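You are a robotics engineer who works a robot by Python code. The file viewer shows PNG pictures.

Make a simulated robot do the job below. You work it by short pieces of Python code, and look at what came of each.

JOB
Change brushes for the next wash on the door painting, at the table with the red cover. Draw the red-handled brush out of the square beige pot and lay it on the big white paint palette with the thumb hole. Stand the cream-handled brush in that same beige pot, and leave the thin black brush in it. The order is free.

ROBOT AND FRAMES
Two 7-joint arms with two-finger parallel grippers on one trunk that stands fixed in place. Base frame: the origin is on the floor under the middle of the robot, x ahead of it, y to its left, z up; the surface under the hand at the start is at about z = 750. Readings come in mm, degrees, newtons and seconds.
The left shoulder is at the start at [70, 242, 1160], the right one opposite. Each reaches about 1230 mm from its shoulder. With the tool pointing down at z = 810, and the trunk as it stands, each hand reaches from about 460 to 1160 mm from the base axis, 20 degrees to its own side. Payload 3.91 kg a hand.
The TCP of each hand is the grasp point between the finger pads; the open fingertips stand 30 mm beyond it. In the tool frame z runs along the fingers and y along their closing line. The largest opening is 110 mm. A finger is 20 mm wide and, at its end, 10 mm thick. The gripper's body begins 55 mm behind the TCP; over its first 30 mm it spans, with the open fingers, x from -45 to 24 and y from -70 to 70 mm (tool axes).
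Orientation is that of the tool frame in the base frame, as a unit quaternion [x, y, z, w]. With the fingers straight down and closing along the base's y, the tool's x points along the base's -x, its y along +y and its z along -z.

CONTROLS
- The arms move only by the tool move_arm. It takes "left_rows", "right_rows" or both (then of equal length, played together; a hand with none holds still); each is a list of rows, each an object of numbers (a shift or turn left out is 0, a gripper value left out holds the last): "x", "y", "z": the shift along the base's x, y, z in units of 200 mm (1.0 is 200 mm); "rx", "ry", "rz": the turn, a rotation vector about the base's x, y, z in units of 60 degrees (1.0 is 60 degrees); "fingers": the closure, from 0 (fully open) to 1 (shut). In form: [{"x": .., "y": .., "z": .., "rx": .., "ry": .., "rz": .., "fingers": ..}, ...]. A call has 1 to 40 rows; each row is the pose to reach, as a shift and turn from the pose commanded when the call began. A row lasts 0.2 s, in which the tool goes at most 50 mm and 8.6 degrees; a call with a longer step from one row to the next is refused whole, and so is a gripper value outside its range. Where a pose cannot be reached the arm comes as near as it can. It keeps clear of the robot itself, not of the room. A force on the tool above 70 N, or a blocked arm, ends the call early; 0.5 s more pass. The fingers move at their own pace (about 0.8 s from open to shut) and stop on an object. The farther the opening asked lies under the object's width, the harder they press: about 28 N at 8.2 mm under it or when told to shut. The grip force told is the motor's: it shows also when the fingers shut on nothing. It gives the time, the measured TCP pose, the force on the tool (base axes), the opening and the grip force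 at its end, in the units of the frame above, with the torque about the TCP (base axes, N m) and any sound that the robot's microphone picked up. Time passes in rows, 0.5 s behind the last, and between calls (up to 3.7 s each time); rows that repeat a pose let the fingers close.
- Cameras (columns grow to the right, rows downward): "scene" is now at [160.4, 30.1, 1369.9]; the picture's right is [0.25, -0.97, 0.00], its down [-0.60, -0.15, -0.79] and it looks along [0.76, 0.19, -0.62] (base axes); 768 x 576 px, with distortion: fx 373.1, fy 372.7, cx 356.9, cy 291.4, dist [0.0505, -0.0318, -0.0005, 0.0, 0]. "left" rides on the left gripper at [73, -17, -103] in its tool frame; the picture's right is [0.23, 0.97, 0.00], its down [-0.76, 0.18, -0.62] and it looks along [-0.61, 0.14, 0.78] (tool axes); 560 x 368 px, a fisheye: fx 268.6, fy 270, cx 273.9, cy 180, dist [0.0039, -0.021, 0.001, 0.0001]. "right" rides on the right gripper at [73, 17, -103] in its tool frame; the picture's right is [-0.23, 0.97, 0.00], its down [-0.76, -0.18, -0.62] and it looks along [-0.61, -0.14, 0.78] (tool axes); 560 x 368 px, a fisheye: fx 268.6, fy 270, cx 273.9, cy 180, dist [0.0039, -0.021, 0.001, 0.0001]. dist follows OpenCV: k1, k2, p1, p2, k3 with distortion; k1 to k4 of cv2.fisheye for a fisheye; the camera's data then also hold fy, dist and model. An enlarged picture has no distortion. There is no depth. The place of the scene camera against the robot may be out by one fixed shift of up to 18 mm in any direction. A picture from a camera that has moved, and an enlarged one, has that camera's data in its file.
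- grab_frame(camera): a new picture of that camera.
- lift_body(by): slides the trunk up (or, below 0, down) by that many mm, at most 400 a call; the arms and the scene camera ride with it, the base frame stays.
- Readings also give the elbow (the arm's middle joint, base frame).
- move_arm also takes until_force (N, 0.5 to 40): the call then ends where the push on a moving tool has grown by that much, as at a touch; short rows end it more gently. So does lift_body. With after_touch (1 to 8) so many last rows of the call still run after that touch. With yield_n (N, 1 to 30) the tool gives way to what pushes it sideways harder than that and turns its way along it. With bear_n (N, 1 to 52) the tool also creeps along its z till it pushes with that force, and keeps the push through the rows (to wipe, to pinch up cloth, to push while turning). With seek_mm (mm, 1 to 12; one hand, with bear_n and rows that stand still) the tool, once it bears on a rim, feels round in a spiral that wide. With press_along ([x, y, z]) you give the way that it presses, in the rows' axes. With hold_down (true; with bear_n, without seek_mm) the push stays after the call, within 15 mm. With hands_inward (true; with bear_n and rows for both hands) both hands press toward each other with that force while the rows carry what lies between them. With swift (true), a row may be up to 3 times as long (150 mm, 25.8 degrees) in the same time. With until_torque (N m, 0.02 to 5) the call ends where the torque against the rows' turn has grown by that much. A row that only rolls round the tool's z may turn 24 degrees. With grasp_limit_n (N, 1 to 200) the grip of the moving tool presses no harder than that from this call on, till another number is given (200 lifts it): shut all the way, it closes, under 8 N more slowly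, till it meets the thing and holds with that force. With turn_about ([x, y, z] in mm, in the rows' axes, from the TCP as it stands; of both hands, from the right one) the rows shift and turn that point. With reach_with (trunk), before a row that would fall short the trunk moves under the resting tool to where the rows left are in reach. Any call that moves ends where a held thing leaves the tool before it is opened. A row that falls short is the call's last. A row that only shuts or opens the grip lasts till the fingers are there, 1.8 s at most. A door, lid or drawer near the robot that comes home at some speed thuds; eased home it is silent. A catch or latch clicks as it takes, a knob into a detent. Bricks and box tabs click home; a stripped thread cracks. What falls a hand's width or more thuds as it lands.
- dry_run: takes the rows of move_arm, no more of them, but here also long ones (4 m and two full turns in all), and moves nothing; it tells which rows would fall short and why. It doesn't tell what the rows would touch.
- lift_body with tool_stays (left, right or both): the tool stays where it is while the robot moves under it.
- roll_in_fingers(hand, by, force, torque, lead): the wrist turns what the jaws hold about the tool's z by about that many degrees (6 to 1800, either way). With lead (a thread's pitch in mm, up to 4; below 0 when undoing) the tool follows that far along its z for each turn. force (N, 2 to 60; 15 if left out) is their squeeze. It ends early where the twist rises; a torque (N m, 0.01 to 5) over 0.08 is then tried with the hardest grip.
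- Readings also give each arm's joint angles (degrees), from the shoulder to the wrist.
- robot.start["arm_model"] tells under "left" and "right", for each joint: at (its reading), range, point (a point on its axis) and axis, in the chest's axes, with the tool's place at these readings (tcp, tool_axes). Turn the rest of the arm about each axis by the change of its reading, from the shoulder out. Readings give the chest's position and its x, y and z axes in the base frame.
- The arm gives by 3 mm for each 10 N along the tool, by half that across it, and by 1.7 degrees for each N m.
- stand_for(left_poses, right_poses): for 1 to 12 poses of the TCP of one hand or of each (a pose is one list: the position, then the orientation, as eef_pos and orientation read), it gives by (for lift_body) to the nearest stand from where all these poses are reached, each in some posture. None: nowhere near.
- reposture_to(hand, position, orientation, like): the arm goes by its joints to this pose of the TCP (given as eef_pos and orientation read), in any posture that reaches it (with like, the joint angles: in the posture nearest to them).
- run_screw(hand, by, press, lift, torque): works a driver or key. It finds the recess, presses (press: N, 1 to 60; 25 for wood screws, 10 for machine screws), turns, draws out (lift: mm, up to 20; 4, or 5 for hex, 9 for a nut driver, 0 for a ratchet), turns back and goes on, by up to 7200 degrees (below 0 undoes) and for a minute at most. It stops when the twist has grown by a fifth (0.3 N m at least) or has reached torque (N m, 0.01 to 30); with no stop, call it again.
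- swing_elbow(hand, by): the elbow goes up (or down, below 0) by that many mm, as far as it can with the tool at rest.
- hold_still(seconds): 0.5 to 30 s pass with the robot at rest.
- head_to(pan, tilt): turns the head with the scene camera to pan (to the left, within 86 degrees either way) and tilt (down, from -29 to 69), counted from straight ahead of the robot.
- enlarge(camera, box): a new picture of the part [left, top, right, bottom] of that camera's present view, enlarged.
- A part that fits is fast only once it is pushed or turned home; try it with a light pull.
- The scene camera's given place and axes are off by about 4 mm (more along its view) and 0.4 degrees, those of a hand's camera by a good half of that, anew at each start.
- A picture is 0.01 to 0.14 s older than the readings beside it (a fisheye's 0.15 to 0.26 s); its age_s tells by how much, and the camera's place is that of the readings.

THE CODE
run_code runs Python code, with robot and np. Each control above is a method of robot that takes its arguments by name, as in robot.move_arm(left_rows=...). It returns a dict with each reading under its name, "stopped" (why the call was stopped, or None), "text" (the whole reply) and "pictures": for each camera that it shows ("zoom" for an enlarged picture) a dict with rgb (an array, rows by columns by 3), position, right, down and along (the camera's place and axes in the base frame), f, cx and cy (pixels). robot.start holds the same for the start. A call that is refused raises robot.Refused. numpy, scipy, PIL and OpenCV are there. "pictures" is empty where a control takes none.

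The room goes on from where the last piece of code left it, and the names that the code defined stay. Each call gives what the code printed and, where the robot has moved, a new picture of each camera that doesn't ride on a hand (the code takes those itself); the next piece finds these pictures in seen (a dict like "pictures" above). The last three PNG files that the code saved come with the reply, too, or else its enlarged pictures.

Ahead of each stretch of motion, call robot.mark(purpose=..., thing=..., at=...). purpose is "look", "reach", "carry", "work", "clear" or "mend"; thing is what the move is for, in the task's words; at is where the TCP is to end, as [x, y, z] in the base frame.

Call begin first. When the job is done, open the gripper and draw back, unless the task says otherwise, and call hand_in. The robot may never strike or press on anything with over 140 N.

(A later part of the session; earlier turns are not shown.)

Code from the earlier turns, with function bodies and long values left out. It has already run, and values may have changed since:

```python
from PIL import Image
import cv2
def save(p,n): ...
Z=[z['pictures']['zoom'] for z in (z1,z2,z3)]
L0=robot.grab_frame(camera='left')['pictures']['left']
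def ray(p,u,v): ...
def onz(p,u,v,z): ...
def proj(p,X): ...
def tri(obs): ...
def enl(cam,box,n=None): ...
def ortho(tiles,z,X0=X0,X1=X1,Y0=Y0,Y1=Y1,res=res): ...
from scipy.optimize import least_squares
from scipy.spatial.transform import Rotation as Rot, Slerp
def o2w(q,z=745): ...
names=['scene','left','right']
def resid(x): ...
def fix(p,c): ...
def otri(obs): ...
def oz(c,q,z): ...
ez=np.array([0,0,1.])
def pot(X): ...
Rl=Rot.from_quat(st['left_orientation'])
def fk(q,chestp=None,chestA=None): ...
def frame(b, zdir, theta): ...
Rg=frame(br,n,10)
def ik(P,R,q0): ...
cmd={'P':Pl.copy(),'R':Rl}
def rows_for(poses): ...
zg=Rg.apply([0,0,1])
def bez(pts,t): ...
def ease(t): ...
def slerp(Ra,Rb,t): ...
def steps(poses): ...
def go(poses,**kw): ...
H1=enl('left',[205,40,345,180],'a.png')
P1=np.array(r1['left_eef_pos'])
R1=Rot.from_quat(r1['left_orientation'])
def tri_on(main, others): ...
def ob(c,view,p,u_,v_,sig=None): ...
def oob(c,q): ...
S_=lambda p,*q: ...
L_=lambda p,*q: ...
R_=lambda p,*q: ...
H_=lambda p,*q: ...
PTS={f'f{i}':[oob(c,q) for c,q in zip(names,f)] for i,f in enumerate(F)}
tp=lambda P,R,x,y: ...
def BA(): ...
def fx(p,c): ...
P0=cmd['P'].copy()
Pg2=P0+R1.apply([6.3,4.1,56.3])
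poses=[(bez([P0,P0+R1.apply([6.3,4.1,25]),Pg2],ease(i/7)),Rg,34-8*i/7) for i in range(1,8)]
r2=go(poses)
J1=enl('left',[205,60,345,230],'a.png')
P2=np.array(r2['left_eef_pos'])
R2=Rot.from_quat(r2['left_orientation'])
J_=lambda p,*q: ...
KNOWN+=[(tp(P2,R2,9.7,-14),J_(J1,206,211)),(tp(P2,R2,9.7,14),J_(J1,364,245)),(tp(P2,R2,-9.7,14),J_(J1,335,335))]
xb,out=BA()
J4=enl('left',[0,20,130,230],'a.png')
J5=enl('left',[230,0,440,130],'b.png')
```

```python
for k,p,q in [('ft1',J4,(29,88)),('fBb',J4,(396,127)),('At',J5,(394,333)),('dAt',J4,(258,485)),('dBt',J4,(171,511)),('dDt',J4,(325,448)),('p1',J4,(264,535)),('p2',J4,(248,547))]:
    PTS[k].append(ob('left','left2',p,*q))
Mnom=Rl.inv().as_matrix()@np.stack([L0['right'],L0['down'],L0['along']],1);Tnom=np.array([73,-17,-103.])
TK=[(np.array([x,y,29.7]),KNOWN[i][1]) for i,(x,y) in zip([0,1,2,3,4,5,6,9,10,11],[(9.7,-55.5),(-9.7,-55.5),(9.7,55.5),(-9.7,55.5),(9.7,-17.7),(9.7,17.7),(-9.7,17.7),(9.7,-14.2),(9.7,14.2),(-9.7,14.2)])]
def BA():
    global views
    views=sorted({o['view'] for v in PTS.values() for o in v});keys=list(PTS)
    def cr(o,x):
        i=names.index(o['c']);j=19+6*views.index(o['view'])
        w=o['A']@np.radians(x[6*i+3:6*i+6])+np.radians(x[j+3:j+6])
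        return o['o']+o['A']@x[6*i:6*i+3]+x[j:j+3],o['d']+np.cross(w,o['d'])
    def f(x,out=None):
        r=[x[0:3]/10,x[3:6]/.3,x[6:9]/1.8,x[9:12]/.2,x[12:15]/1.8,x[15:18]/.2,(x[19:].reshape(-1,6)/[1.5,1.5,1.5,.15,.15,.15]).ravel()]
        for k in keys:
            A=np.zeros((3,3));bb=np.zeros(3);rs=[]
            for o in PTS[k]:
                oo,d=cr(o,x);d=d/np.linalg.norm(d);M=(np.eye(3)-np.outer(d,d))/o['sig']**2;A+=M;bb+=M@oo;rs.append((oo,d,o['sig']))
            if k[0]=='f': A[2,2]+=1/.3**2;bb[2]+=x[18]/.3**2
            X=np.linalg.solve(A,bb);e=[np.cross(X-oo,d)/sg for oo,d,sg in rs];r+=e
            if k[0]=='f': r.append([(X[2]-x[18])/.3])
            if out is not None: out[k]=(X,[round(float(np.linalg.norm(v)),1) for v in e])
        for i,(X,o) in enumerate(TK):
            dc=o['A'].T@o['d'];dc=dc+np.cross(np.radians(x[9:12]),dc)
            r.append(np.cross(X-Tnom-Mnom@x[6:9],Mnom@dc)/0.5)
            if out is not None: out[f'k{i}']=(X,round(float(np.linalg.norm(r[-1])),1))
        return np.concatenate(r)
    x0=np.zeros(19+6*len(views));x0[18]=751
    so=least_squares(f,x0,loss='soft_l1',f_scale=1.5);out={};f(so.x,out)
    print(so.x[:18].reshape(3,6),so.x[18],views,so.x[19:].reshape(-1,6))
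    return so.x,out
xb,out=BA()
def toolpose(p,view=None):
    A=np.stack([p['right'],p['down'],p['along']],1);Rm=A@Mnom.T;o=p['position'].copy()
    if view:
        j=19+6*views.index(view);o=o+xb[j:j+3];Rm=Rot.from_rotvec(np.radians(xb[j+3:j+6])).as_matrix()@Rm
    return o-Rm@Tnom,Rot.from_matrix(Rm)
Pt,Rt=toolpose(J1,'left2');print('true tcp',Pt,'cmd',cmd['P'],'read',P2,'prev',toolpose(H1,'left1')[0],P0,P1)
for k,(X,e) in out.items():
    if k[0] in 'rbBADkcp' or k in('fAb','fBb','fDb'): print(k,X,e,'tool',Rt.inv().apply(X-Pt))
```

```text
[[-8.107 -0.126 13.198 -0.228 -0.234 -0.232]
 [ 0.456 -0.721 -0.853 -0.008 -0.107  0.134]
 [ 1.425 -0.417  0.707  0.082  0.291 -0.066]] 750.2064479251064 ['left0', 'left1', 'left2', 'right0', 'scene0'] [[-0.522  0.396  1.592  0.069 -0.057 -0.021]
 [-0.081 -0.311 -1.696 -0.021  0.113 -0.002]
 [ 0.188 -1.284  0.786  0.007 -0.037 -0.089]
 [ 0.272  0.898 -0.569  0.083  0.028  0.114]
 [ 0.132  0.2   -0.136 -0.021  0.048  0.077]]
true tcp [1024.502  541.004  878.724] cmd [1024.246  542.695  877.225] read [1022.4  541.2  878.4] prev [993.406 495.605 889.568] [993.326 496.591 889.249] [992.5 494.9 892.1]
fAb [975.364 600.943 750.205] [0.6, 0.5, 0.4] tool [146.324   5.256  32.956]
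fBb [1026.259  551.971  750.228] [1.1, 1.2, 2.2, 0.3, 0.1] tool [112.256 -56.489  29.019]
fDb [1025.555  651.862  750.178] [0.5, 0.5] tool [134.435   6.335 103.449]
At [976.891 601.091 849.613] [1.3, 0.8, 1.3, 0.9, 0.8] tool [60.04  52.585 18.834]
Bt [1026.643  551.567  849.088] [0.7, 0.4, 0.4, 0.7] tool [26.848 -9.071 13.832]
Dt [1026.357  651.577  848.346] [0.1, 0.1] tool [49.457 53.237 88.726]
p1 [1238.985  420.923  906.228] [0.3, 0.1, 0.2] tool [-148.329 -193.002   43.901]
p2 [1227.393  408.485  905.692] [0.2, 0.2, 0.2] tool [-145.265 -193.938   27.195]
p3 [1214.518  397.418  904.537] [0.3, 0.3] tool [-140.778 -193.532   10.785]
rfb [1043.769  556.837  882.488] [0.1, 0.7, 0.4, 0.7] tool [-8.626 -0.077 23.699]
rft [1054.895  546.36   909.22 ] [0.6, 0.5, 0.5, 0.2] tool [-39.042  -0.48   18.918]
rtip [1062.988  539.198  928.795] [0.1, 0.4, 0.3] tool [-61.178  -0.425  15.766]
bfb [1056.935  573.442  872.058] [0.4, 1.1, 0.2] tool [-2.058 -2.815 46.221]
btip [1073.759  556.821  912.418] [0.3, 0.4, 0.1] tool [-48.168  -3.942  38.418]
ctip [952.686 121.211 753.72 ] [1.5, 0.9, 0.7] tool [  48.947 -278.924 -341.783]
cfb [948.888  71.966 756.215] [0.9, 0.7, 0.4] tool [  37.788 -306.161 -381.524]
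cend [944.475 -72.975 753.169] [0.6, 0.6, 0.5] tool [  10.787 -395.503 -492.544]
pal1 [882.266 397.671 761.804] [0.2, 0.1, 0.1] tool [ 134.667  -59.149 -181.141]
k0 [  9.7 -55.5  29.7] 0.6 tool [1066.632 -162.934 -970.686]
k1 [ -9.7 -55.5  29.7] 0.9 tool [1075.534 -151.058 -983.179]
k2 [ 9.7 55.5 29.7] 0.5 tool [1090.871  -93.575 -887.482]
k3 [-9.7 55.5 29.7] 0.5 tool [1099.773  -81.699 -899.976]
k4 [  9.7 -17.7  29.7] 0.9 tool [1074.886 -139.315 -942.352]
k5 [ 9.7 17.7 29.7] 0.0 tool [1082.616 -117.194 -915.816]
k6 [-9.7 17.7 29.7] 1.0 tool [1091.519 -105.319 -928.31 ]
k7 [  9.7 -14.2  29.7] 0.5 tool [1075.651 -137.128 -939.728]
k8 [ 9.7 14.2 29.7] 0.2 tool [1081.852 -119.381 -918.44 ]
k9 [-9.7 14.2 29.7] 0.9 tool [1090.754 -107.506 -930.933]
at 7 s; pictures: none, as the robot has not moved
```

```python
Pg3=cmd['P']+1.5*zg
r3=go([(Pg3,Rg,18),(Pg3,Rg,0)],grasp_limit_n=20)
K1=enl('left',[205,60,345,230],'a.png')
K2=enl('scene',[225,180,305,240],'b.png')
```

```text
time: 7.7
left_eef_pos: [1025.6, 543.0, 878.5]
left_orientation: [-0.132, 0.749, 0.411, 0.502]
left_ft_force: [-0.2, -0.3, 0.8]
left_torque: [-0.02, -0.02, -0.01]
left_grip_width: 7.6
left_finger_force: 19.9
left_joint angles: [64.0, 45.1, -73.6, 75.0, -9.6, -76.7, 66.2]
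left_elbow: [437.7, 600.1, 990.7]
left joints allow a turn about the tool's z of: [270.0, -170.0]
trunk travel left (down, up): [-605.0, 335.0]
chest position: [11.8, 2.3, 1159.9]
chest axes: [[0.9999, 0.0, -0.0107], [0.0, 1.0, -0.0024], [0.0107, 0.0024, 0.9999]]
head pan, tilt: [14.3, 37.6] 
stopped None cmd [1025.213  543.819  876.997] ang err [-0.289  0.173 -0.007]
at 8 s; pictures: scene, a.png, b.png
```

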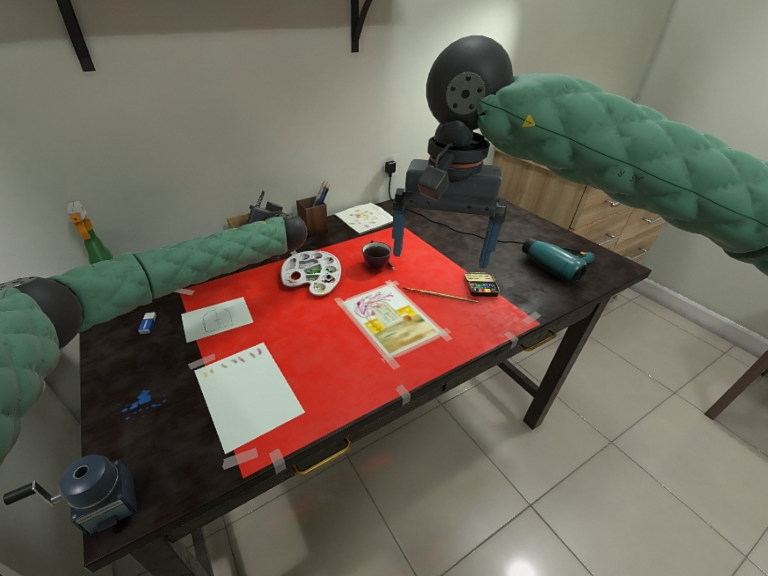

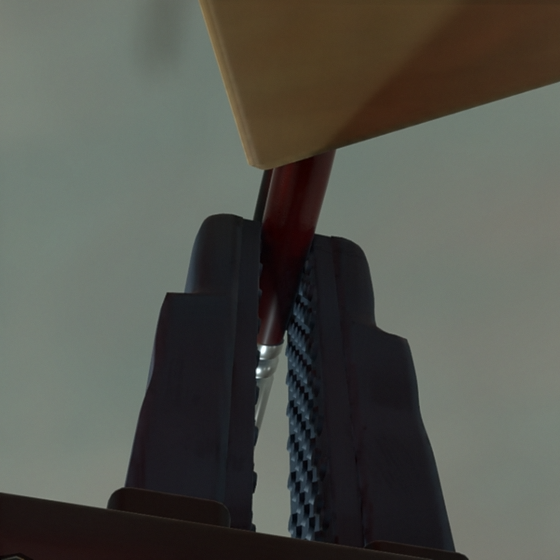

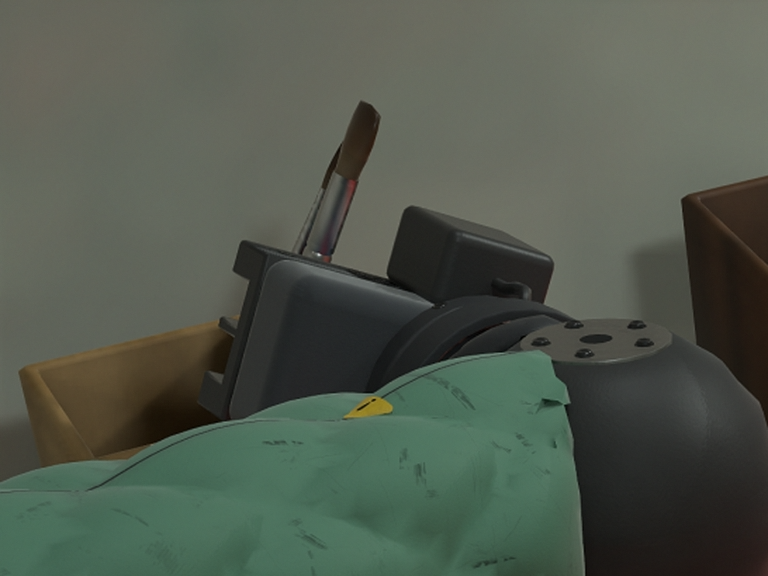

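```python
ZT=750.2
def fxv(p,c,view):
    q=fx(p,c);j=19+6*views.index(view);R=Rot.from_rotvec(np.radians(xb[j+3:j+6]));q['position']=q['position']+xb[j:j+3]
    for k in('right','down','along'): q[k]=R.apply(q[k])
    return q
bx=(830,1090,250,490,0.3)
im=ortho([fxv(Z[1],'scene','scene0')],762,*bx).copy()
w2p=lambda X:(int((bx[3]-X[1])/bx[4]),int((bx[1]-X[0])/bx[4]))
ang=np.radians(23);bp=np.array([np.cos(ang),np.sin(ang),0]);lp=np.cross(ez,bp)
Gp=np.array([991,378,767.])
cv2.line(im,w2p(Gp+62*bp),w2p(Gp-137*bp),(0,0,255),3)
for sg in(1,-1):
    cv2.polylines(im,[np.array([w2p(Gp+a_*bp+sg*b_*lp) for a_,b_ in[(10,4),(10,19),(-10,19),(-10,4)]])],True,(0,255,255),1)
for x in range(840,1090,20): cv2.putText(im,str(x),(0,w2p([x,0])[1]),0,.4,(255,255,0))
for y in range(260,490,20): cv2.putText(im,str(y),(w2p([0,y])[0],12),0,.4,(255,255,0))
Image.fromarray(im).save('a.png')
```

```text
at 8 s; pictures: a.png
```

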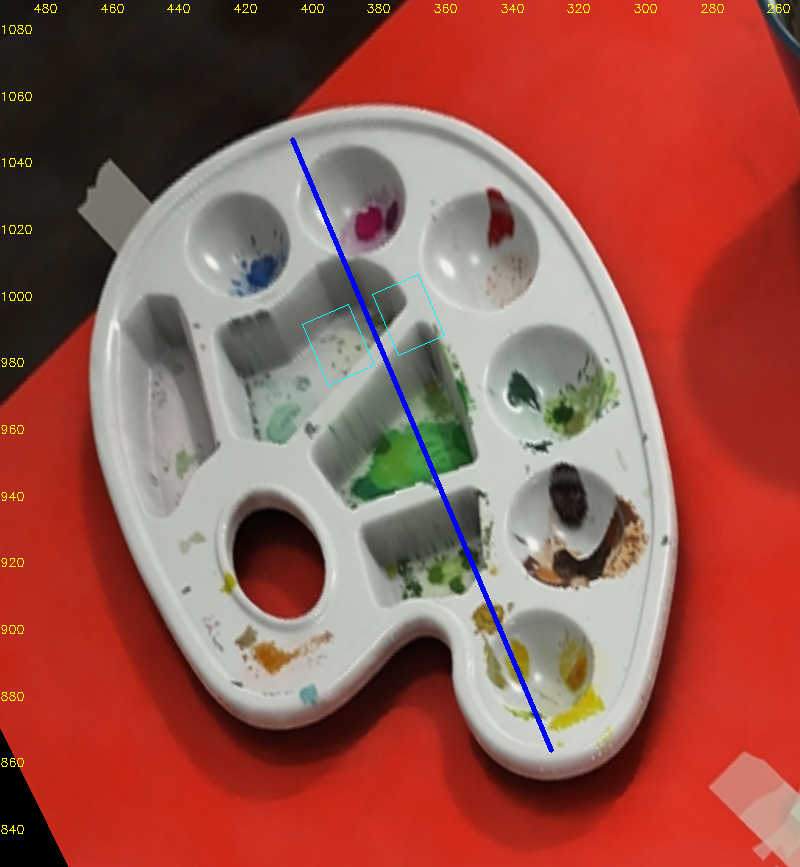

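```python
PC=np.array([1026.2,601.7,0.]);u=np.array([0.711,-0.703,0]);n=np.array([0.703,0.711,0])
ang=np.radians(21);bp=np.array([np.cos(ang),np.sin(ang),0])
gt=np.array([0,0,23.7]);bt=np.array([-0.989,0,-0.149])
Rp=frame(bp,-ez,8.6);Gp=np.array([993,374,770.5])
G0=cmd['P']+Rg.apply(gt)
from scipy.interpolate import CubicSpline,PchipInterpolator
def timed(path,vmax,wmax,N=None,a0=0.2,a1=0.25):
    # path(s)->(P,R,..), s in 0..1; even pace with soft start and stop
    ss=np.linspace(0,1,400);pp=[path(x) for x in ss]
    c=np.r_[0,np.cumsum([np.hypot(np.linalg.norm(b[0]-a[0])/(vmax(x) if callable(vmax) else vmax),np.degrees((b[1]*a[1].inv()).magnitude())/wmax) for a,b,x in zip(pp,pp[1:],ss)])]
    tt=np.linspace(0,1,1000);v=np.minimum(1,np.minimum((tt+1e-3)/a0,(1.001-tt)/a1));w=np.cumsum(v);
    N=N or int(np.ceil(c[-1]/v.mean()));w=w/w[-1]
    return [path(float(np.interp(np.interp(i/N,tt,w)*c[-1],c,ss))) for i in range(1,N+1)]
Gh=Gp+[0,0,22]
sp=CubicSpline([0,.2,.4,.55,.8,1],[G0,G0+26*u+58*ez,G0+52*u+112*ez-4*n,G0+70*u+118*ez-50*n,Gh+[8,35,105],Gh])
def path(x):
    R=slerp(Rg,Rp,ease((x-.36)/.62));return sp(x)-R.apply(gt),R
poses=timed(path,lambda x:20 if x<.35 else 40,8,a0=.12,a1=.2)
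print(len(poses),steps(poses))
for P,R in poses: print(P.round(),'end',pot(P+R.apply(gt-137*bt)).round(),'tip',pot(P+R.apply(gt+62*bt)).round(),'cam',(P+R.apply(Tnom)).round())
print(robot.dry_run(left_rows=rows_for(poses))['text'])
```

```text
24 (np.float64(27.748089548215443), np.float64(7.273704714082122))
[1025.  542.  880.] end [-26. -22. 756.] tip [ 70. -19. 930.] cam [936. 470. 824.]
[1027.  536.  888.] end [-22. -25. 765.] tip [ 75. -22. 939.] cam [937. 464. 833.]
[1031.  531.  904.] end [-15. -26. 780.] tip [ 82. -23. 954.] cam [942. 459. 848.]
[1038.  527.  921.] end [ -7. -24. 798.] tip [ 89. -20. 972.] cam [949. 456. 866.]
[1045.  525.  939.] end [ -0. -20. 816.] tip [ 96. -17. 990.] cam [956. 453. 884.]
[1053.  522.  957.] end [  7. -17. 833.] tip [ 103.  -14. 1007.] cam [963. 450. 901.]
[1058.  516.  974.] end [ 15. -17. 851.] tip [ 111.  -14. 1025.] cam [969. 444. 919.]
[1058.  497.  995.] end [ 28. -37. 870.] tip [ 124.  -25. 1044.] cam [967. 424. 944.]
[1051.  480. 1002.] end [ 36. -69. 876.] tip [ 132.  -37. 1048.] cam [958. 402. 965.]
[1044.  465. 1003.] end [ 42. -99. 878.] tip [ 136.  -46. 1045.] cam [949. 384. 982.]
[1038.  454. 1000.] end [  46. -128.  878.] tip [ 139.  -54. 1037.] cam [941. 371. 995.]
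[1031.  444.  995.] end [  49. -155.  877.] tip [ 141.  -61. 1026.] cam [ 935.  361. 1005.]
[1025.  436.  987.] end [  51. -180.  876.] tip [ 142.  -67. 1012.] cam [ 931.  354. 1013.]
[1019.  429.  977.] end [  53. -204.  874.] tip [142. -74. 996.] cam [ 928.  349. 1018.]
[1013.  422.  965.] end [  55. -225.  872.] tip [143. -80. 977.] cam [ 927.  347. 1021.]
[1008.  416.  951.] end [  56. -244.  869.] tip [143. -87. 956.] cam [ 928.  346. 1021.]
[1003.  410.  935.] end [  58. -261.  866.] tip [143. -95. 934.] cam [ 929.  346. 1017.]
[999. 404. 917.] end [  60. -276.  860.] tip [ 144. -103.  909.] cam [ 932.  347. 1009.]
[995. 398. 896.] end [  62. -289.  852.] tip [ 146. -111.  881.] cam [935. 348. 997.]
[992. 391. 872.] end [  66. -299.  839.] tip [ 148. -119.  853.] cam [939. 349. 980.]
[992. 385. 850.] end [  70. -306.  823.] tip [ 152. -125.  827.] cam [943. 347. 961.]
[993. 380. 831.] end [  75. -309.  808.] tip [ 157. -128.  808.] cam [946. 343. 944.]
[995. 376. 820.] end [  79. -310.  796.] tip [ 161. -129.  796.] cam [948. 340. 933.]
[996. 375. 816.] end [  80. -310.  793.] tip [ 162. -129.  792.] cam [949. 339. 929.]
every row is in reach
at 8 s; pictures: scene
```

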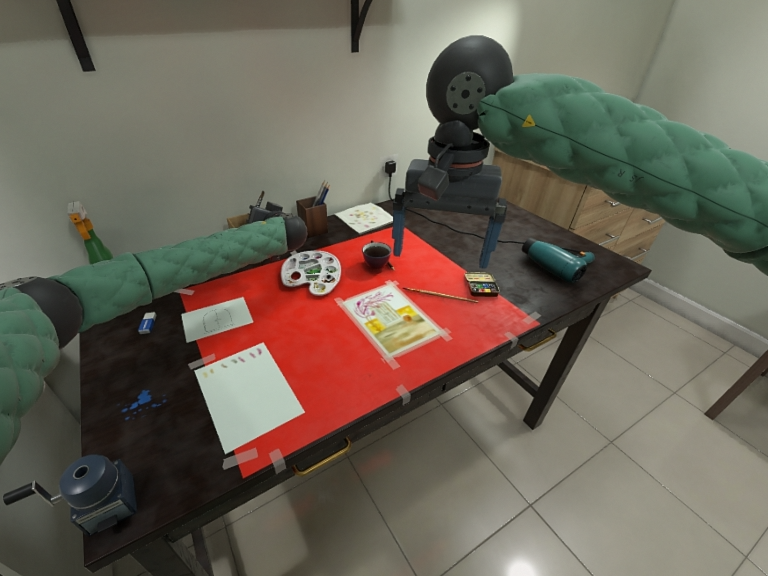

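```python
dv=44*u+112*ez+2*n;G1_=G0+dv
def path(x):
    if x<.35: return G0+dv*x/.35-Rg.apply(gt),Rg
    t=(x-.35)/.65;R=slerp(Rg,Rp,ease(t/.97))
    return bez([G1_,G1_+dv*.5,Gh+[0,0,150],Gh],t)-R.apply(gt),R
poses=timed(path,lambda x:20+20*np.clip((x-.4)/.2,0,1),8.3,a0=.12,a1=.2)
print(len(poses),steps(poses))
E=np.array([pot(P+R.apply(gt-137*bt)) for P,R in poses]);print(E[:12].round())
ok=all(e[2]>868 for e in E if -60<e[1]<-27 or (e[0]>27 and e[1]>-60)) and steps(poses)[1]<8.6
print(ok)
if ok:
    robot.mark(purpose='carry',thing='red-handled brush',at=[float(v) for v in Gp-Rp.apply(gt)])
    r4=go(poses)
    M0=robot.grab_frame(camera='left')['pictures']['left'];save(M0,'a.png')
    M1=enl('scene',[260,215,388,311],'b.png')
    M2=enl('right',[410,115,530,235],'c.png')
```

```text
25 (np.float64(27.64389570912445), np.float64(7.474251450187866))
[[ -27.  -21.  757.]
 [ -23.  -21.  766.]
 [ -17.  -20.  781.]
 [ -10.  -20.  799.]
 [  -3.  -20.  817.]
 [   4.  -19.  835.]
 [  11.  -19.  853.]
 [  18.  -20.  870.]
 [  26.  -37.  881.]
 [  33.  -64.  883.]
 [  38.  -92.  884.]
 [  44. -119.  884.]]
True
time: 13.2
left_eef_pos: [995.5, 374.0, 816.6]
left_orientation: [-0.18, 0.981, -0.014, -0.074]
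left_ft_force: [0.5, 0.2, -0.3]
left_torque: [-0.03, 0.01, -0.02]
left_grip_width: 7.6
left_finger_force: 19.4
left_joint angles: [64.1, 28.3, -47.3, 53.6, 58.9, -104.5, 35.8]
left_elbow: [517.7, 472.4, 969.5]
left joints allow a turn about the tool's z of: [210.0, -150.0]
trunk travel left (down, up): [-605.0, 335.0]
chest position: [12.8, 2.1, 1159.6]
chest axes: [[0.9999, 0.0, -0.0115], [0.0, 1.0, -0.0016], [0.0115, 0.0016, 0.9999]]
head pan, tilt: [14.3, 37.6] 
stopped None cmd [996.309 375.27  815.934] ang err [-0.057  0.017 -0.202]
at 13 s; pictures: scene, a.png, b.png, c.png
```

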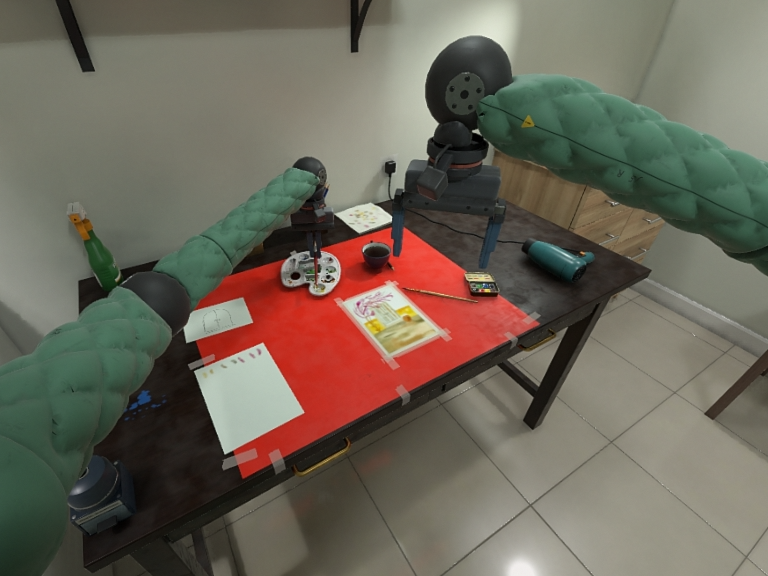

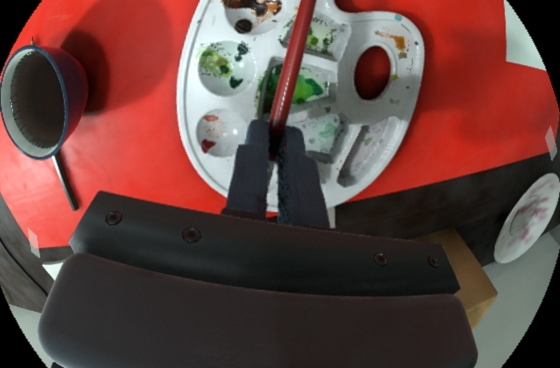

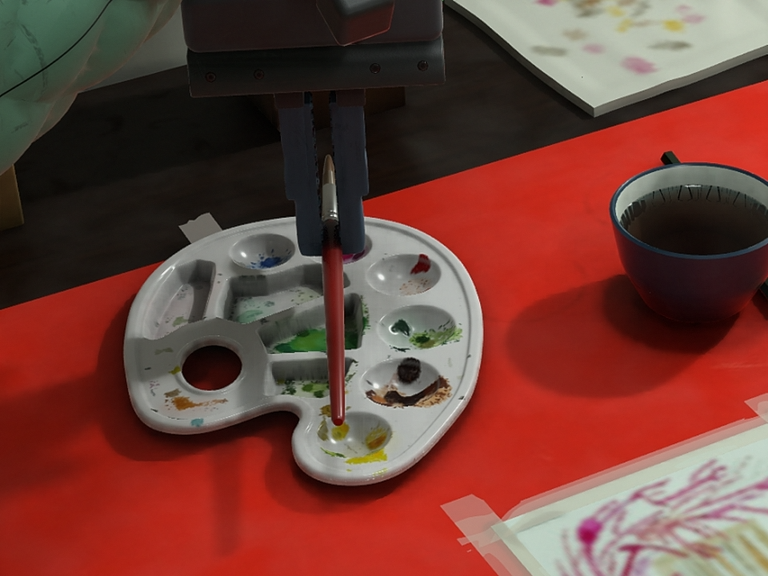

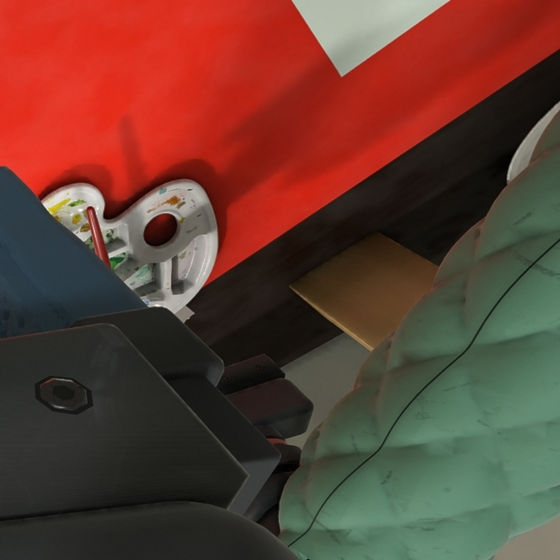

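```python
M3=enl('left',[190,0,430,160],'a.png')
M1_=fx(M1,'scene');M2_=fx(M2,'right');M3_=fx(M3,'left');M0_=fx(M0,'left')
print('end',tri([(M1_,339,423),(M2_,90,208)]),'exp',cmd['P']+Rp.apply(gt-137*bt))
print(proj(M1_,[cmd['P']+Rp.apply(gt+k*bt) for k in(-137,0,9,62)]))
print('blue spot',tri([(M1_,196,423),(M2_,162,191),(M0_,398,17)]))
print('hole',tri([(M1_,212,368),(M2_,160,230),(M0_,372,72)]))
print('Ab',onz(M2_,377,232,ZT),onz(M0_,454,228,ZT),'Bb',onz(M2_,289,286,ZT))
print(proj(M3_,[cmd['P']+Rp.apply(gt+k*bt) for k in(-137,-80,-40,0)]))
```

```text
end (array([867.703, 323.844, 787.438]), [0.3, 0.3]) exp [865.079 324.896 792.578]
[[333.377 416.211]
 [325.75  238.169]
 [325.303 227.739]
 [322.788 169.036]]
blue spot (array([883.554, 397.011, 761.018]), [0.4, 0.9, 0.6])
hole (array([925.276, 406.499, 759.524]), [0.4, 0.6, 0.2])
Ab [978.304 600.967 750.2  ] [975.599 601.422 750.2  ] Bb [1028.009  549.613  750.2  ]
[[ 355.94  -266.271]
 [ 257.481  140.006]
 [ 213.777  320.343]
 [ 181.576  453.217]]
at 13 s; pictures: a.png
```

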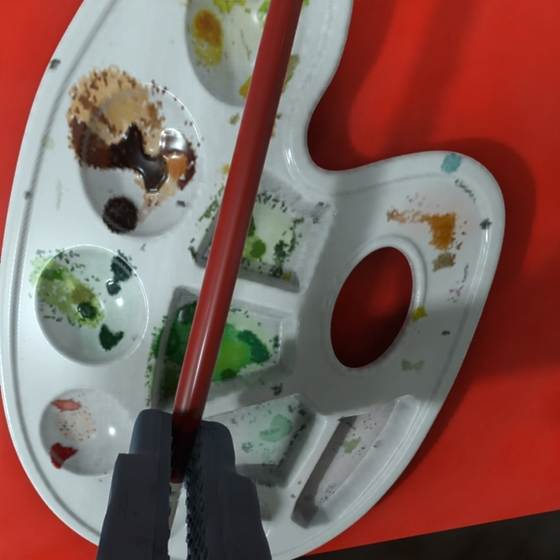

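```python
P0=cmd['P'].copy()
r5=go([(P0-[0,0,d],Rp) for d in (4,9,14,18,20.5,22,22.8)],until_force=2.5)
M4=enl('left',[190,0,430,160],'a.png')
M5=enl('scene',[275,235,360,299],'b.png')
```

```text
time: 15.1
left_eef_pos: [995.8, 374.9, 793.1]
left_orientation: [-0.181, 0.981, -0.014, -0.073]
left_ft_force: [0.0, 0.5, 0.3]
left_torque: [-0.02, -0.01, 0.0]
left_grip_width: 7.6
left_finger_force: 19.2
left_joint angles: [63.2, 27.8, -47.4, 52.6, 58.4, -103.0, 35.2]
left_elbow: [517.3, 471.5, 961.2]
left joints allow a turn about the tool's z of: [210.0, -170.0]
trunk travel left (down, up): [-605.0, 335.0]
chest position: [12.8, 2.1, 1159.6]
chest axes: [[0.9999, 0.0, -0.0114], [0.0, 1.0, -0.0015], [0.0114, 0.0015, 0.9999]]
head pan, tilt: [14.3, 37.6] 
stopped None cmd [996.309 375.27  793.134] ang err [-0.028 -0.094 -0.088]
at 15 s; pictures: scene, a.png, b.png
```

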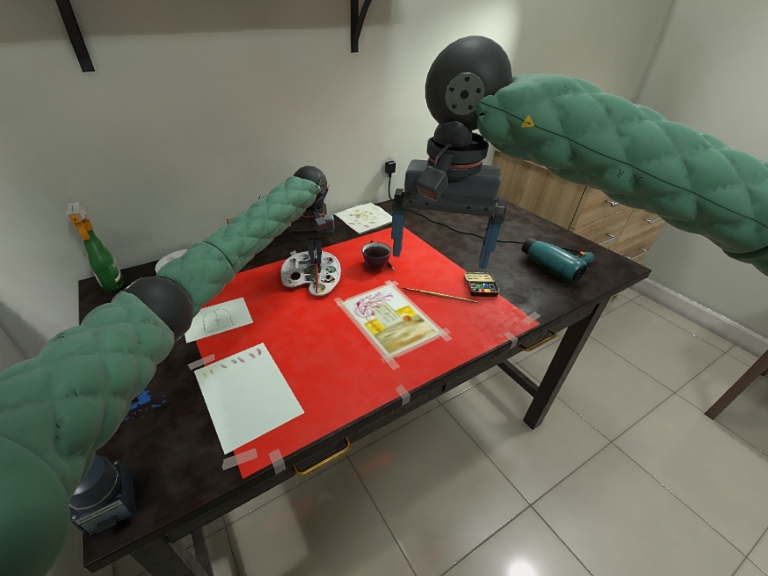

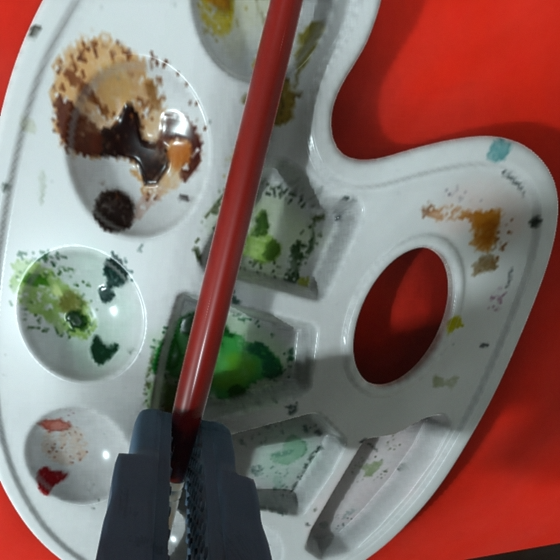

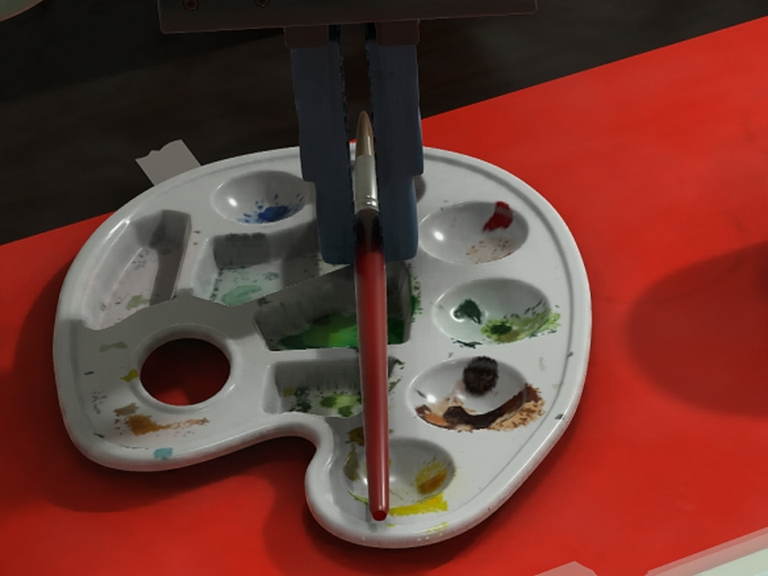

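```python
M4_=fx(M4,'left');M5_=fx(M5,'scene')
zs=[tri([(M4_,)+qa,(M5_,)+qb]) for qa,qb in [((498,150),(162,454)),((455,324),(129,375)),((36,31),(570,354))]];print(zs)
Pt,Rt=toolpose(M4);low=(Pt+Rt.apply([-10,0,30]))[2];gap=low-np.mean([z[0][2] for z in zs]);print('gap',gap)
dz=float(np.clip(gap-0.3,0,2.5));P0=cmd['P'].copy()
robot.mark(purpose='clear',thing='red-handled brush',at=[float(v) for v in P0+[0,0,50]])
r6=go(([(P0-[0,0,dz],Rp)] if dz>1 else [])+[(P0-[0,0,dz],Rp,13),(P0-[0,0,dz],Rp,17)])
M6=enl('left',[190,0,430,160],'a.png')
M7=enl('scene',[275,235,360,299],'b.png')
```

```text
[(array([882.486, 397.341, 762.542]), [0.6, 0.6]), (array([916.106, 421.472, 762.767]), [0.4, 0.4]), (array([932.584, 292.399, 780.219]), [5.5, 5.5])]
gap -3.8374107483681428
time: 16.1
left_eef_pos: [995.6, 374.4, 792.7]
left_orientation: [-0.18, 0.981, -0.014, -0.075]
left_ft_force: [0.7, 0.3, -0.5]
left_mean force: [-0.06, 0.12, -0.11]
left_torque: [-0.02, -0.02, -0.01]
left_grip_width: 16.2
left_finger_force: 0.0
left_joint angles: [63.1, 27.8, -47.4, 52.5, 58.4, -103.1, 35.2]
left_elbow: [517.3, 471.5, 961.2]
left joints allow a turn about the tool's z of: [210.0, -170.0]
trunk travel left (down, up): [-605.0, 335.0]
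chest position: [12.8, 2.1, 1159.6]
chest axes: [[0.9999, 0.0, -0.0114], [0.0, 1.0, -0.0016], [0.0114, 0.0016, 0.9999]]
head pan, tilt: [14.3, 37.6] 
stopped None cmd [996.309 375.27  793.134] ang err [-0.078  0.129 -0.203]
at 16 s; pictures: scene, a.png, b.png
```

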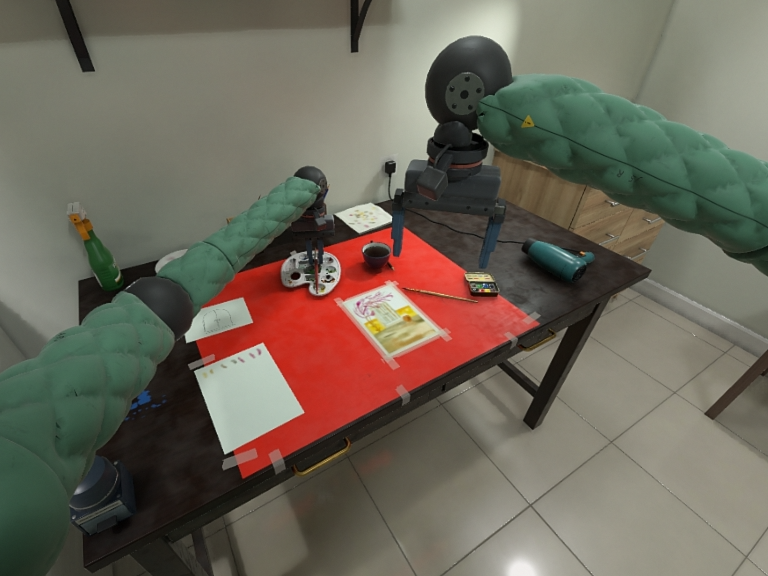

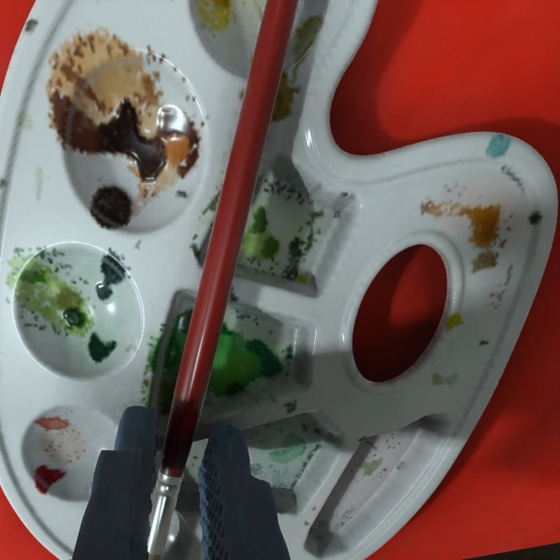

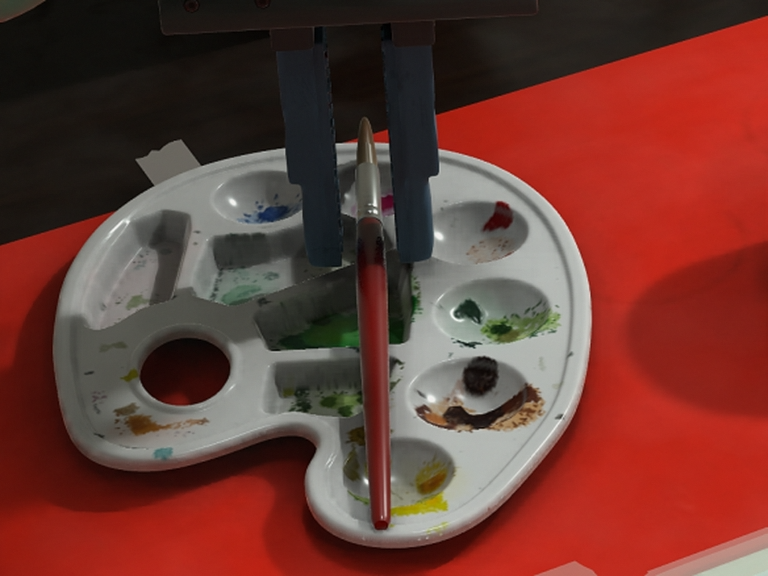

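```python
bc=out['ctip'][0]-out['cend'][0];bc[2]=0;bc/=np.linalg.norm(bc)
Rc=frame(bc,-ez,0);Gc=np.array([949.3,61.5,755])
Pch=np.array([Gc[0],Gc[1],ZT+30+28])
P0=cmd['P'].copy()
up=[(P0+[0,0,d],Rp,w) for d,w in[(4,18),(14,20)]]
def path(x):
    return bez([P0,P0+[0,0,135],Pch+[-35,150,110],Pch+[0,0,90],Pch],x),slerp(Rp,Rc,ease((x-.06)/.88)),17+11*min(1,max(0,x-.03)*5)
poses=timed(path,40,8,a0=.22,a1=.22)
print(len(poses),steps(poses));print(np.array([p[0] for p in poses]).round())
dr=robot.dry_run(left_rows=rows_for(poses))['text'];print(dr)
cl=min(max(np.hypot(p[0][0]-1022,p[0][1]-205)-42-30,p[0][2]-32-818) for p in poses);print('cup clearance',cl)
if 'every row' in dr and cl>20:
    robot.mark(purpose='reach',thing='cream-handled brush',at=[float(Gc[0]),float(Gc[1]),781.])
    r7=go(poses)
    N0=robot.grab_frame(camera='left')['pictures']['left']
    N1=enl('left',[190,0,400,210],'a.png')
    N2=enl('scene',[380,245,508,341],'b.png')
    N3=enl('right',[240,155,350,230],'c.png')
```

```text
19 (np.float64(31.153783209746518), np.float64(5.937063224878648))
[[996. 375. 798.]
 [996. 374. 812.]
 [993. 368. 834.]
 [987. 353. 859.]
 [978. 330. 878.]
 [971. 306. 890.]
 [964. 282. 896.]
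 [959. 258. 900.]
 [954. 235. 901.]
 [950. 211. 901.]
 [947. 188. 898.]
 [945. 165. 894.]
 [944. 141. 888.]
 [944. 117. 879.]
 [945.  93. 865.]
 [947.  74. 846.]
 [949.  64. 826.]
 [949.  62. 813.]
 [949.  62. 808.]]
every row is in reach
cup clearance 38.08006967985523
time: 21.0
left_eef_pos: [948.2, 60.1, 809.8]
left_orientation: [-0.691, 0.723, 0.0, -0.002]
left_ft_force: [-0.5, 0.8, 0.8]
left_torque: [0.0, 0.02, -0.01]
left_grip_width: 28.5
left_finger_force: 0.0
left_joint angles: [62.3, 16.3, -56.5, 69.3, 55.4, -100.9, 128.8]
left_elbow: [548.2, 364.4, 932.5]
left joints allow a turn about the tool's z of: [300.0, -80.0]
trunk travel left (down, up): [-605.0, 335.0]
chest position: [14.2, -0.3, 1159.7]
chest axes: [[0.9999, 0.0, -0.0114], [0.0, 1.0, 0.0], [0.0114, 0.0, 0.9999]]
head pan, tilt: [14.3, 37.6] 
stopped None cmd [949.3  61.5 808.2] ang err [-0.159  0.165 -0.172]
at 21 s; pictures: scene, a.png, b.png, c.png
```

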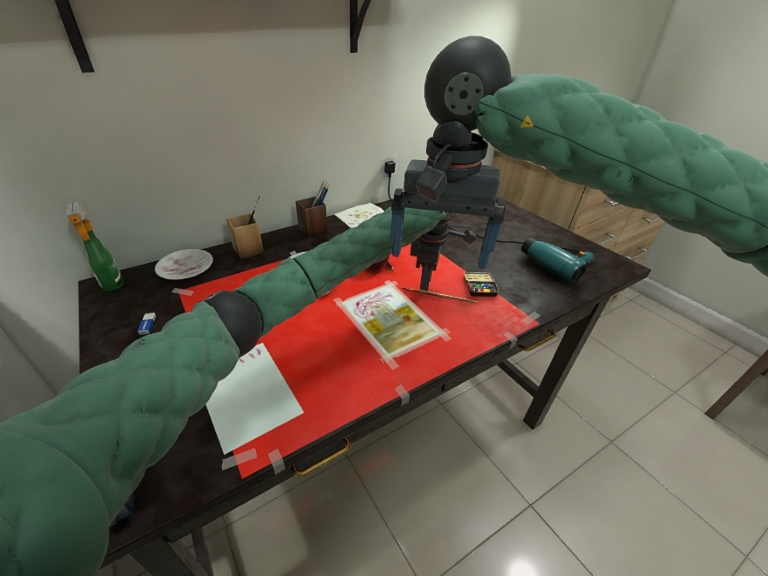

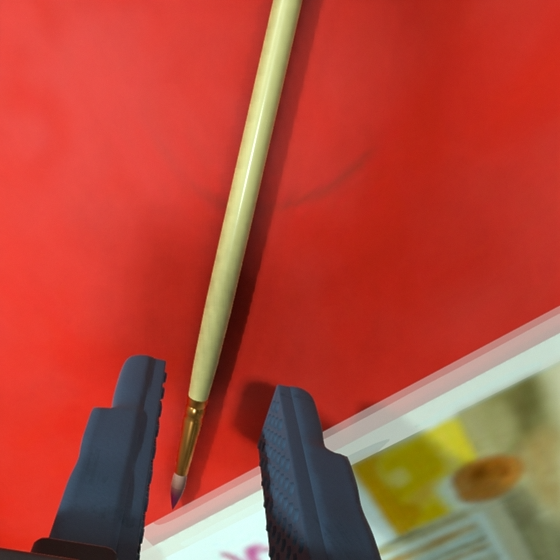

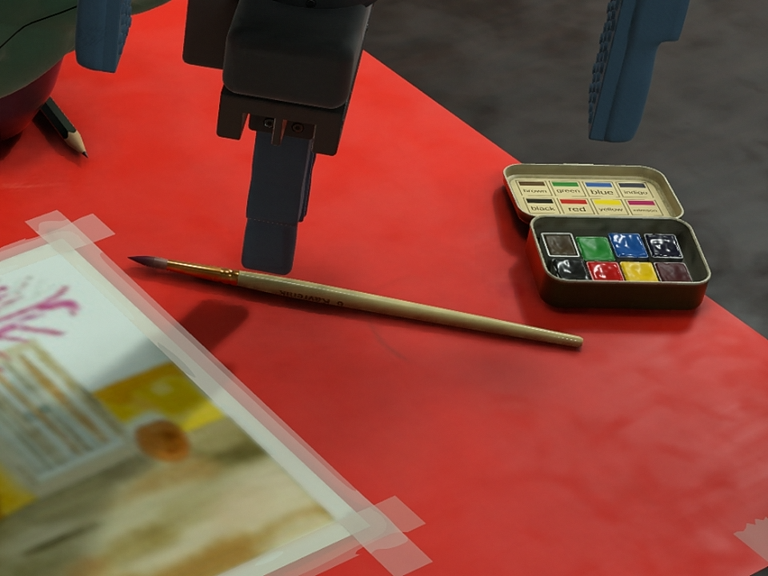

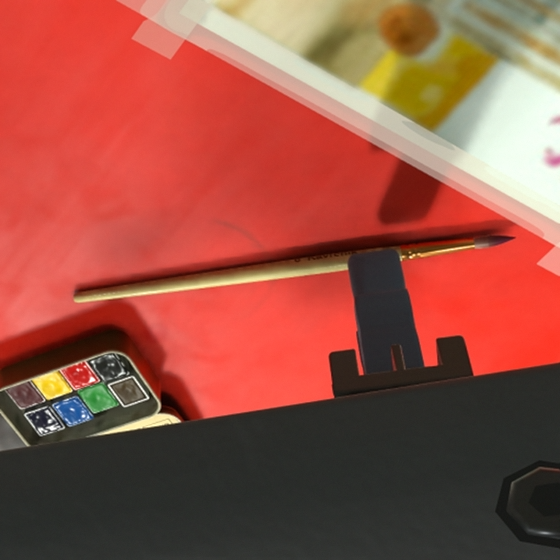

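```python
N1_=fx(N1,'left');N2_=fx(N2,'scene');N3_=fx(N3,'right')
Pt,Rt=toolpose(N1);print(Pt)
for nm,qs in [('fb',[(197,401),(239,278),(401,254)]),('tip',[(173,509),(128,257),(515,237)]),('orange',[(489,477),(162,440),(405,29)])]:
    X,e=tri([(p,)+q for p,q in zip((N1_,N2_,N3_),qs)]);print(nm,X,e,Rt.inv().apply(X-Pt))
for q in [(197,401),(218,300),(241,200),(287,2)]:
    X=onz(N1_,*q,755);print(X,Rt.inv().apply(X-Pt))
print('width',np.linalg.norm(onz(N1_,205,297,755)-onz(N1_,232,303,755)))
# near finger's tip edge seen from the far cameras
print('finger',tri([(N2_,267,273),(N3_,374,250)]))
Q1=enl('scene',[205,180,301,276],'a.png');Q1_=fx(Q1,'scene')
print({k:proj(Q1_,out[k][0])[0].round() for k in['fAb','fBb','At','Bt','Dt','bfb','btip']})
```

```text
[949.127  61.193 810.128]
fb [951.43   72.705 755.112] [2.0, 1.6, 0.7] [-11.769  -1.891  54.978]
tip [953.287 120.997 754.778] [0.7, 0.8, 0.9] [-60.096  -1.531  55.169]
orange [842.234  87.981 751.876] [0.7, 0.4, 1.0] [-22.031 107.885  58.418]
[952.149  74.933 755.   ] [-14.028  -2.506  55.082]
[951.45   41.651 755.   ] [19.251 -3.334 55.179]
[950.339  15.256 755.   ] [45.67  -3.436 55.257]
[948.594 -23.967 755.   ] [84.931 -3.49  55.373]
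width 7.905921066122434
finger (array([923.31 ,  59.928, 781.204]), [1.2, 1.2])
{'fAb': array([304., 477.]), 'fBb': array([442., 436.]), 'At': array([263., 296.]), 'Bt': array([410., 260.]), 'Dt': array([221., 237.]), 'bfb': array([389., 182.]), 'btip': array([422.,  93.])}
at 21 s; pictures: a.png
```

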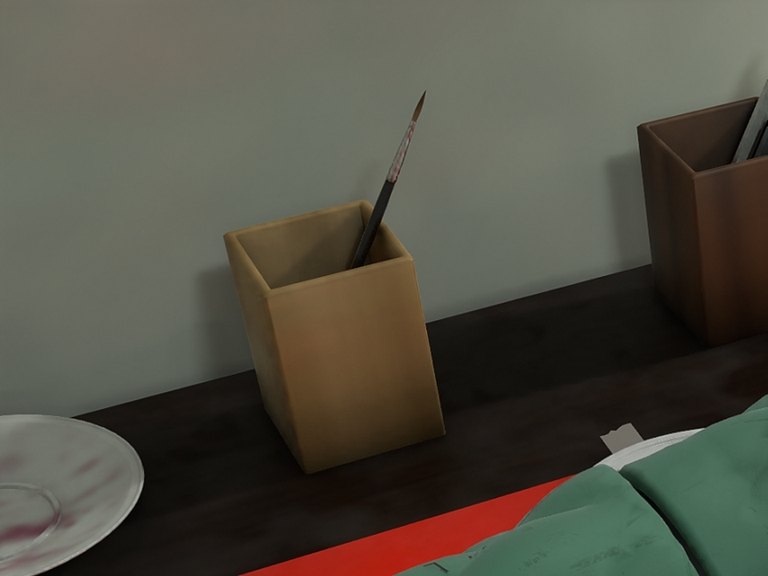

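```python
P0=cmd['P'].copy();off=np.array([2.5,0.5,0])
poses=[(P0+off*min(1,d/15)-[0,0,d],Rc) for d in (4,9,14,19,23,26,27.5,28.5,29.3,30.1,29.3)]
r8=go(poses,until_force=2.0,after_touch=1)
cmd['R']=Rc
N4=enl('left',[205,50,345,190],'a.png')
N5=enl('scene',[395,265,459,313],'b.png')
print(toolpose(N4)[0])
```

```text
time: 23.3
left_eef_pos: [950.7, 61.5, 780.2]
left_orientation: [-0.691, 0.723, 0.0, -0.002]
left_ft_force: [0.5, 0.1, -0.3]
left_torque: [-0.02, -0.02, 0.02]
left_grip_width: 28.5
left_finger_force: 0.1
left_joint angles: [61.0, 15.7, -56.8, 67.4, 54.2, -98.9, 127.7]
left_elbow: [542.8, 357.6, 922.5]
left joints allow a turn about the tool's z of: [300.0, -80.0]
trunk travel left (down, up): [-605.0, 335.0]
chest position: [14.2, -0.4, 1159.7]
chest axes: [[0.9999, 0.0, -0.0114], [0.0, 1.0, 0.0001], [0.0114, -0.0001, 0.9999]]
head pan, tilt: [14.3, 37.6] 
stopped None cmd [951.8  62.  778.9] ang err [-0.159  0.165 -0.172]
[951.079  61.498 780.765]
at 23 s; pictures: scene, a.png, b.png
```

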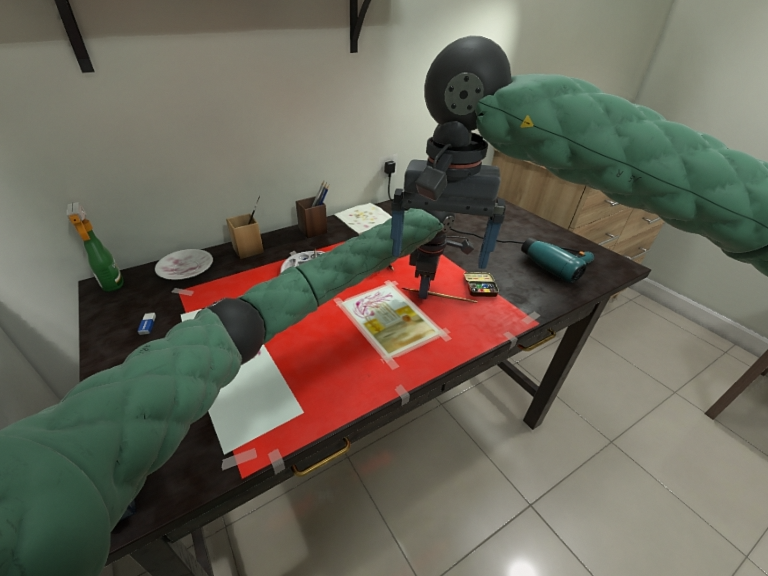

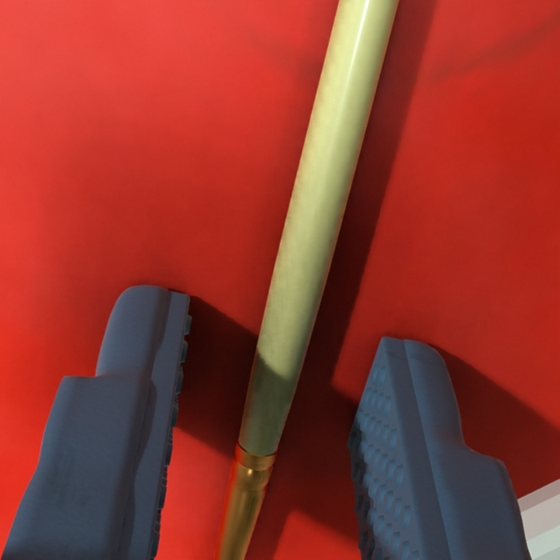

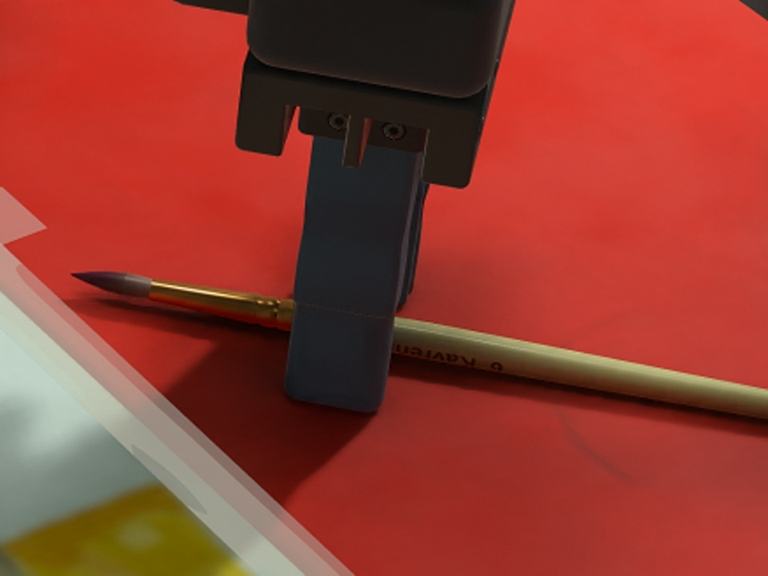

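```python
P0=cmd['P']-[0,0,0.5]
r9=go([(P0,Rc,16),(P0,Rc,0)],grasp_limit_n=20)
N6=enl('left',[205,50,345,190],'a.png')
N7=enl('scene',[395,265,491,337],'b.png')
```

```text
time: 25.2
left_eef_pos: [950.5, 61.9, 780.2]
left_orientation: [-0.691, 0.723, 0.0, 0.001]
left_ft_force: [0.1, 0.1, 1.9]
left_torque: [-0.05, -0.04, 0.0]
left_grip_width: 6.0
left_finger_force: 17.1
left_joint angles: [61.0, 15.8, -56.8, 67.6, 54.0, -98.8, 127.8]
left_elbow: [541.6, 360.8, 923.8]
left joints allow a turn about the tool's z of: [300.0, -80.0]
trunk travel left (down, up): [-605.0, 335.0]
chest position: [14.0, -0.4, 1159.7]
chest axes: [[0.9999, -0.0001, -0.0112], [0.0001, 1.0, 0.0001], [0.0112, -0.0001, 0.9999]]
head pan, tilt: [14.3, 37.6] 
stopped None cmd [951.8  62.  778.4] ang err [ 0.079 -0.083 -0.172]
at 25 s; pictures: scene, a.png, b.png
```

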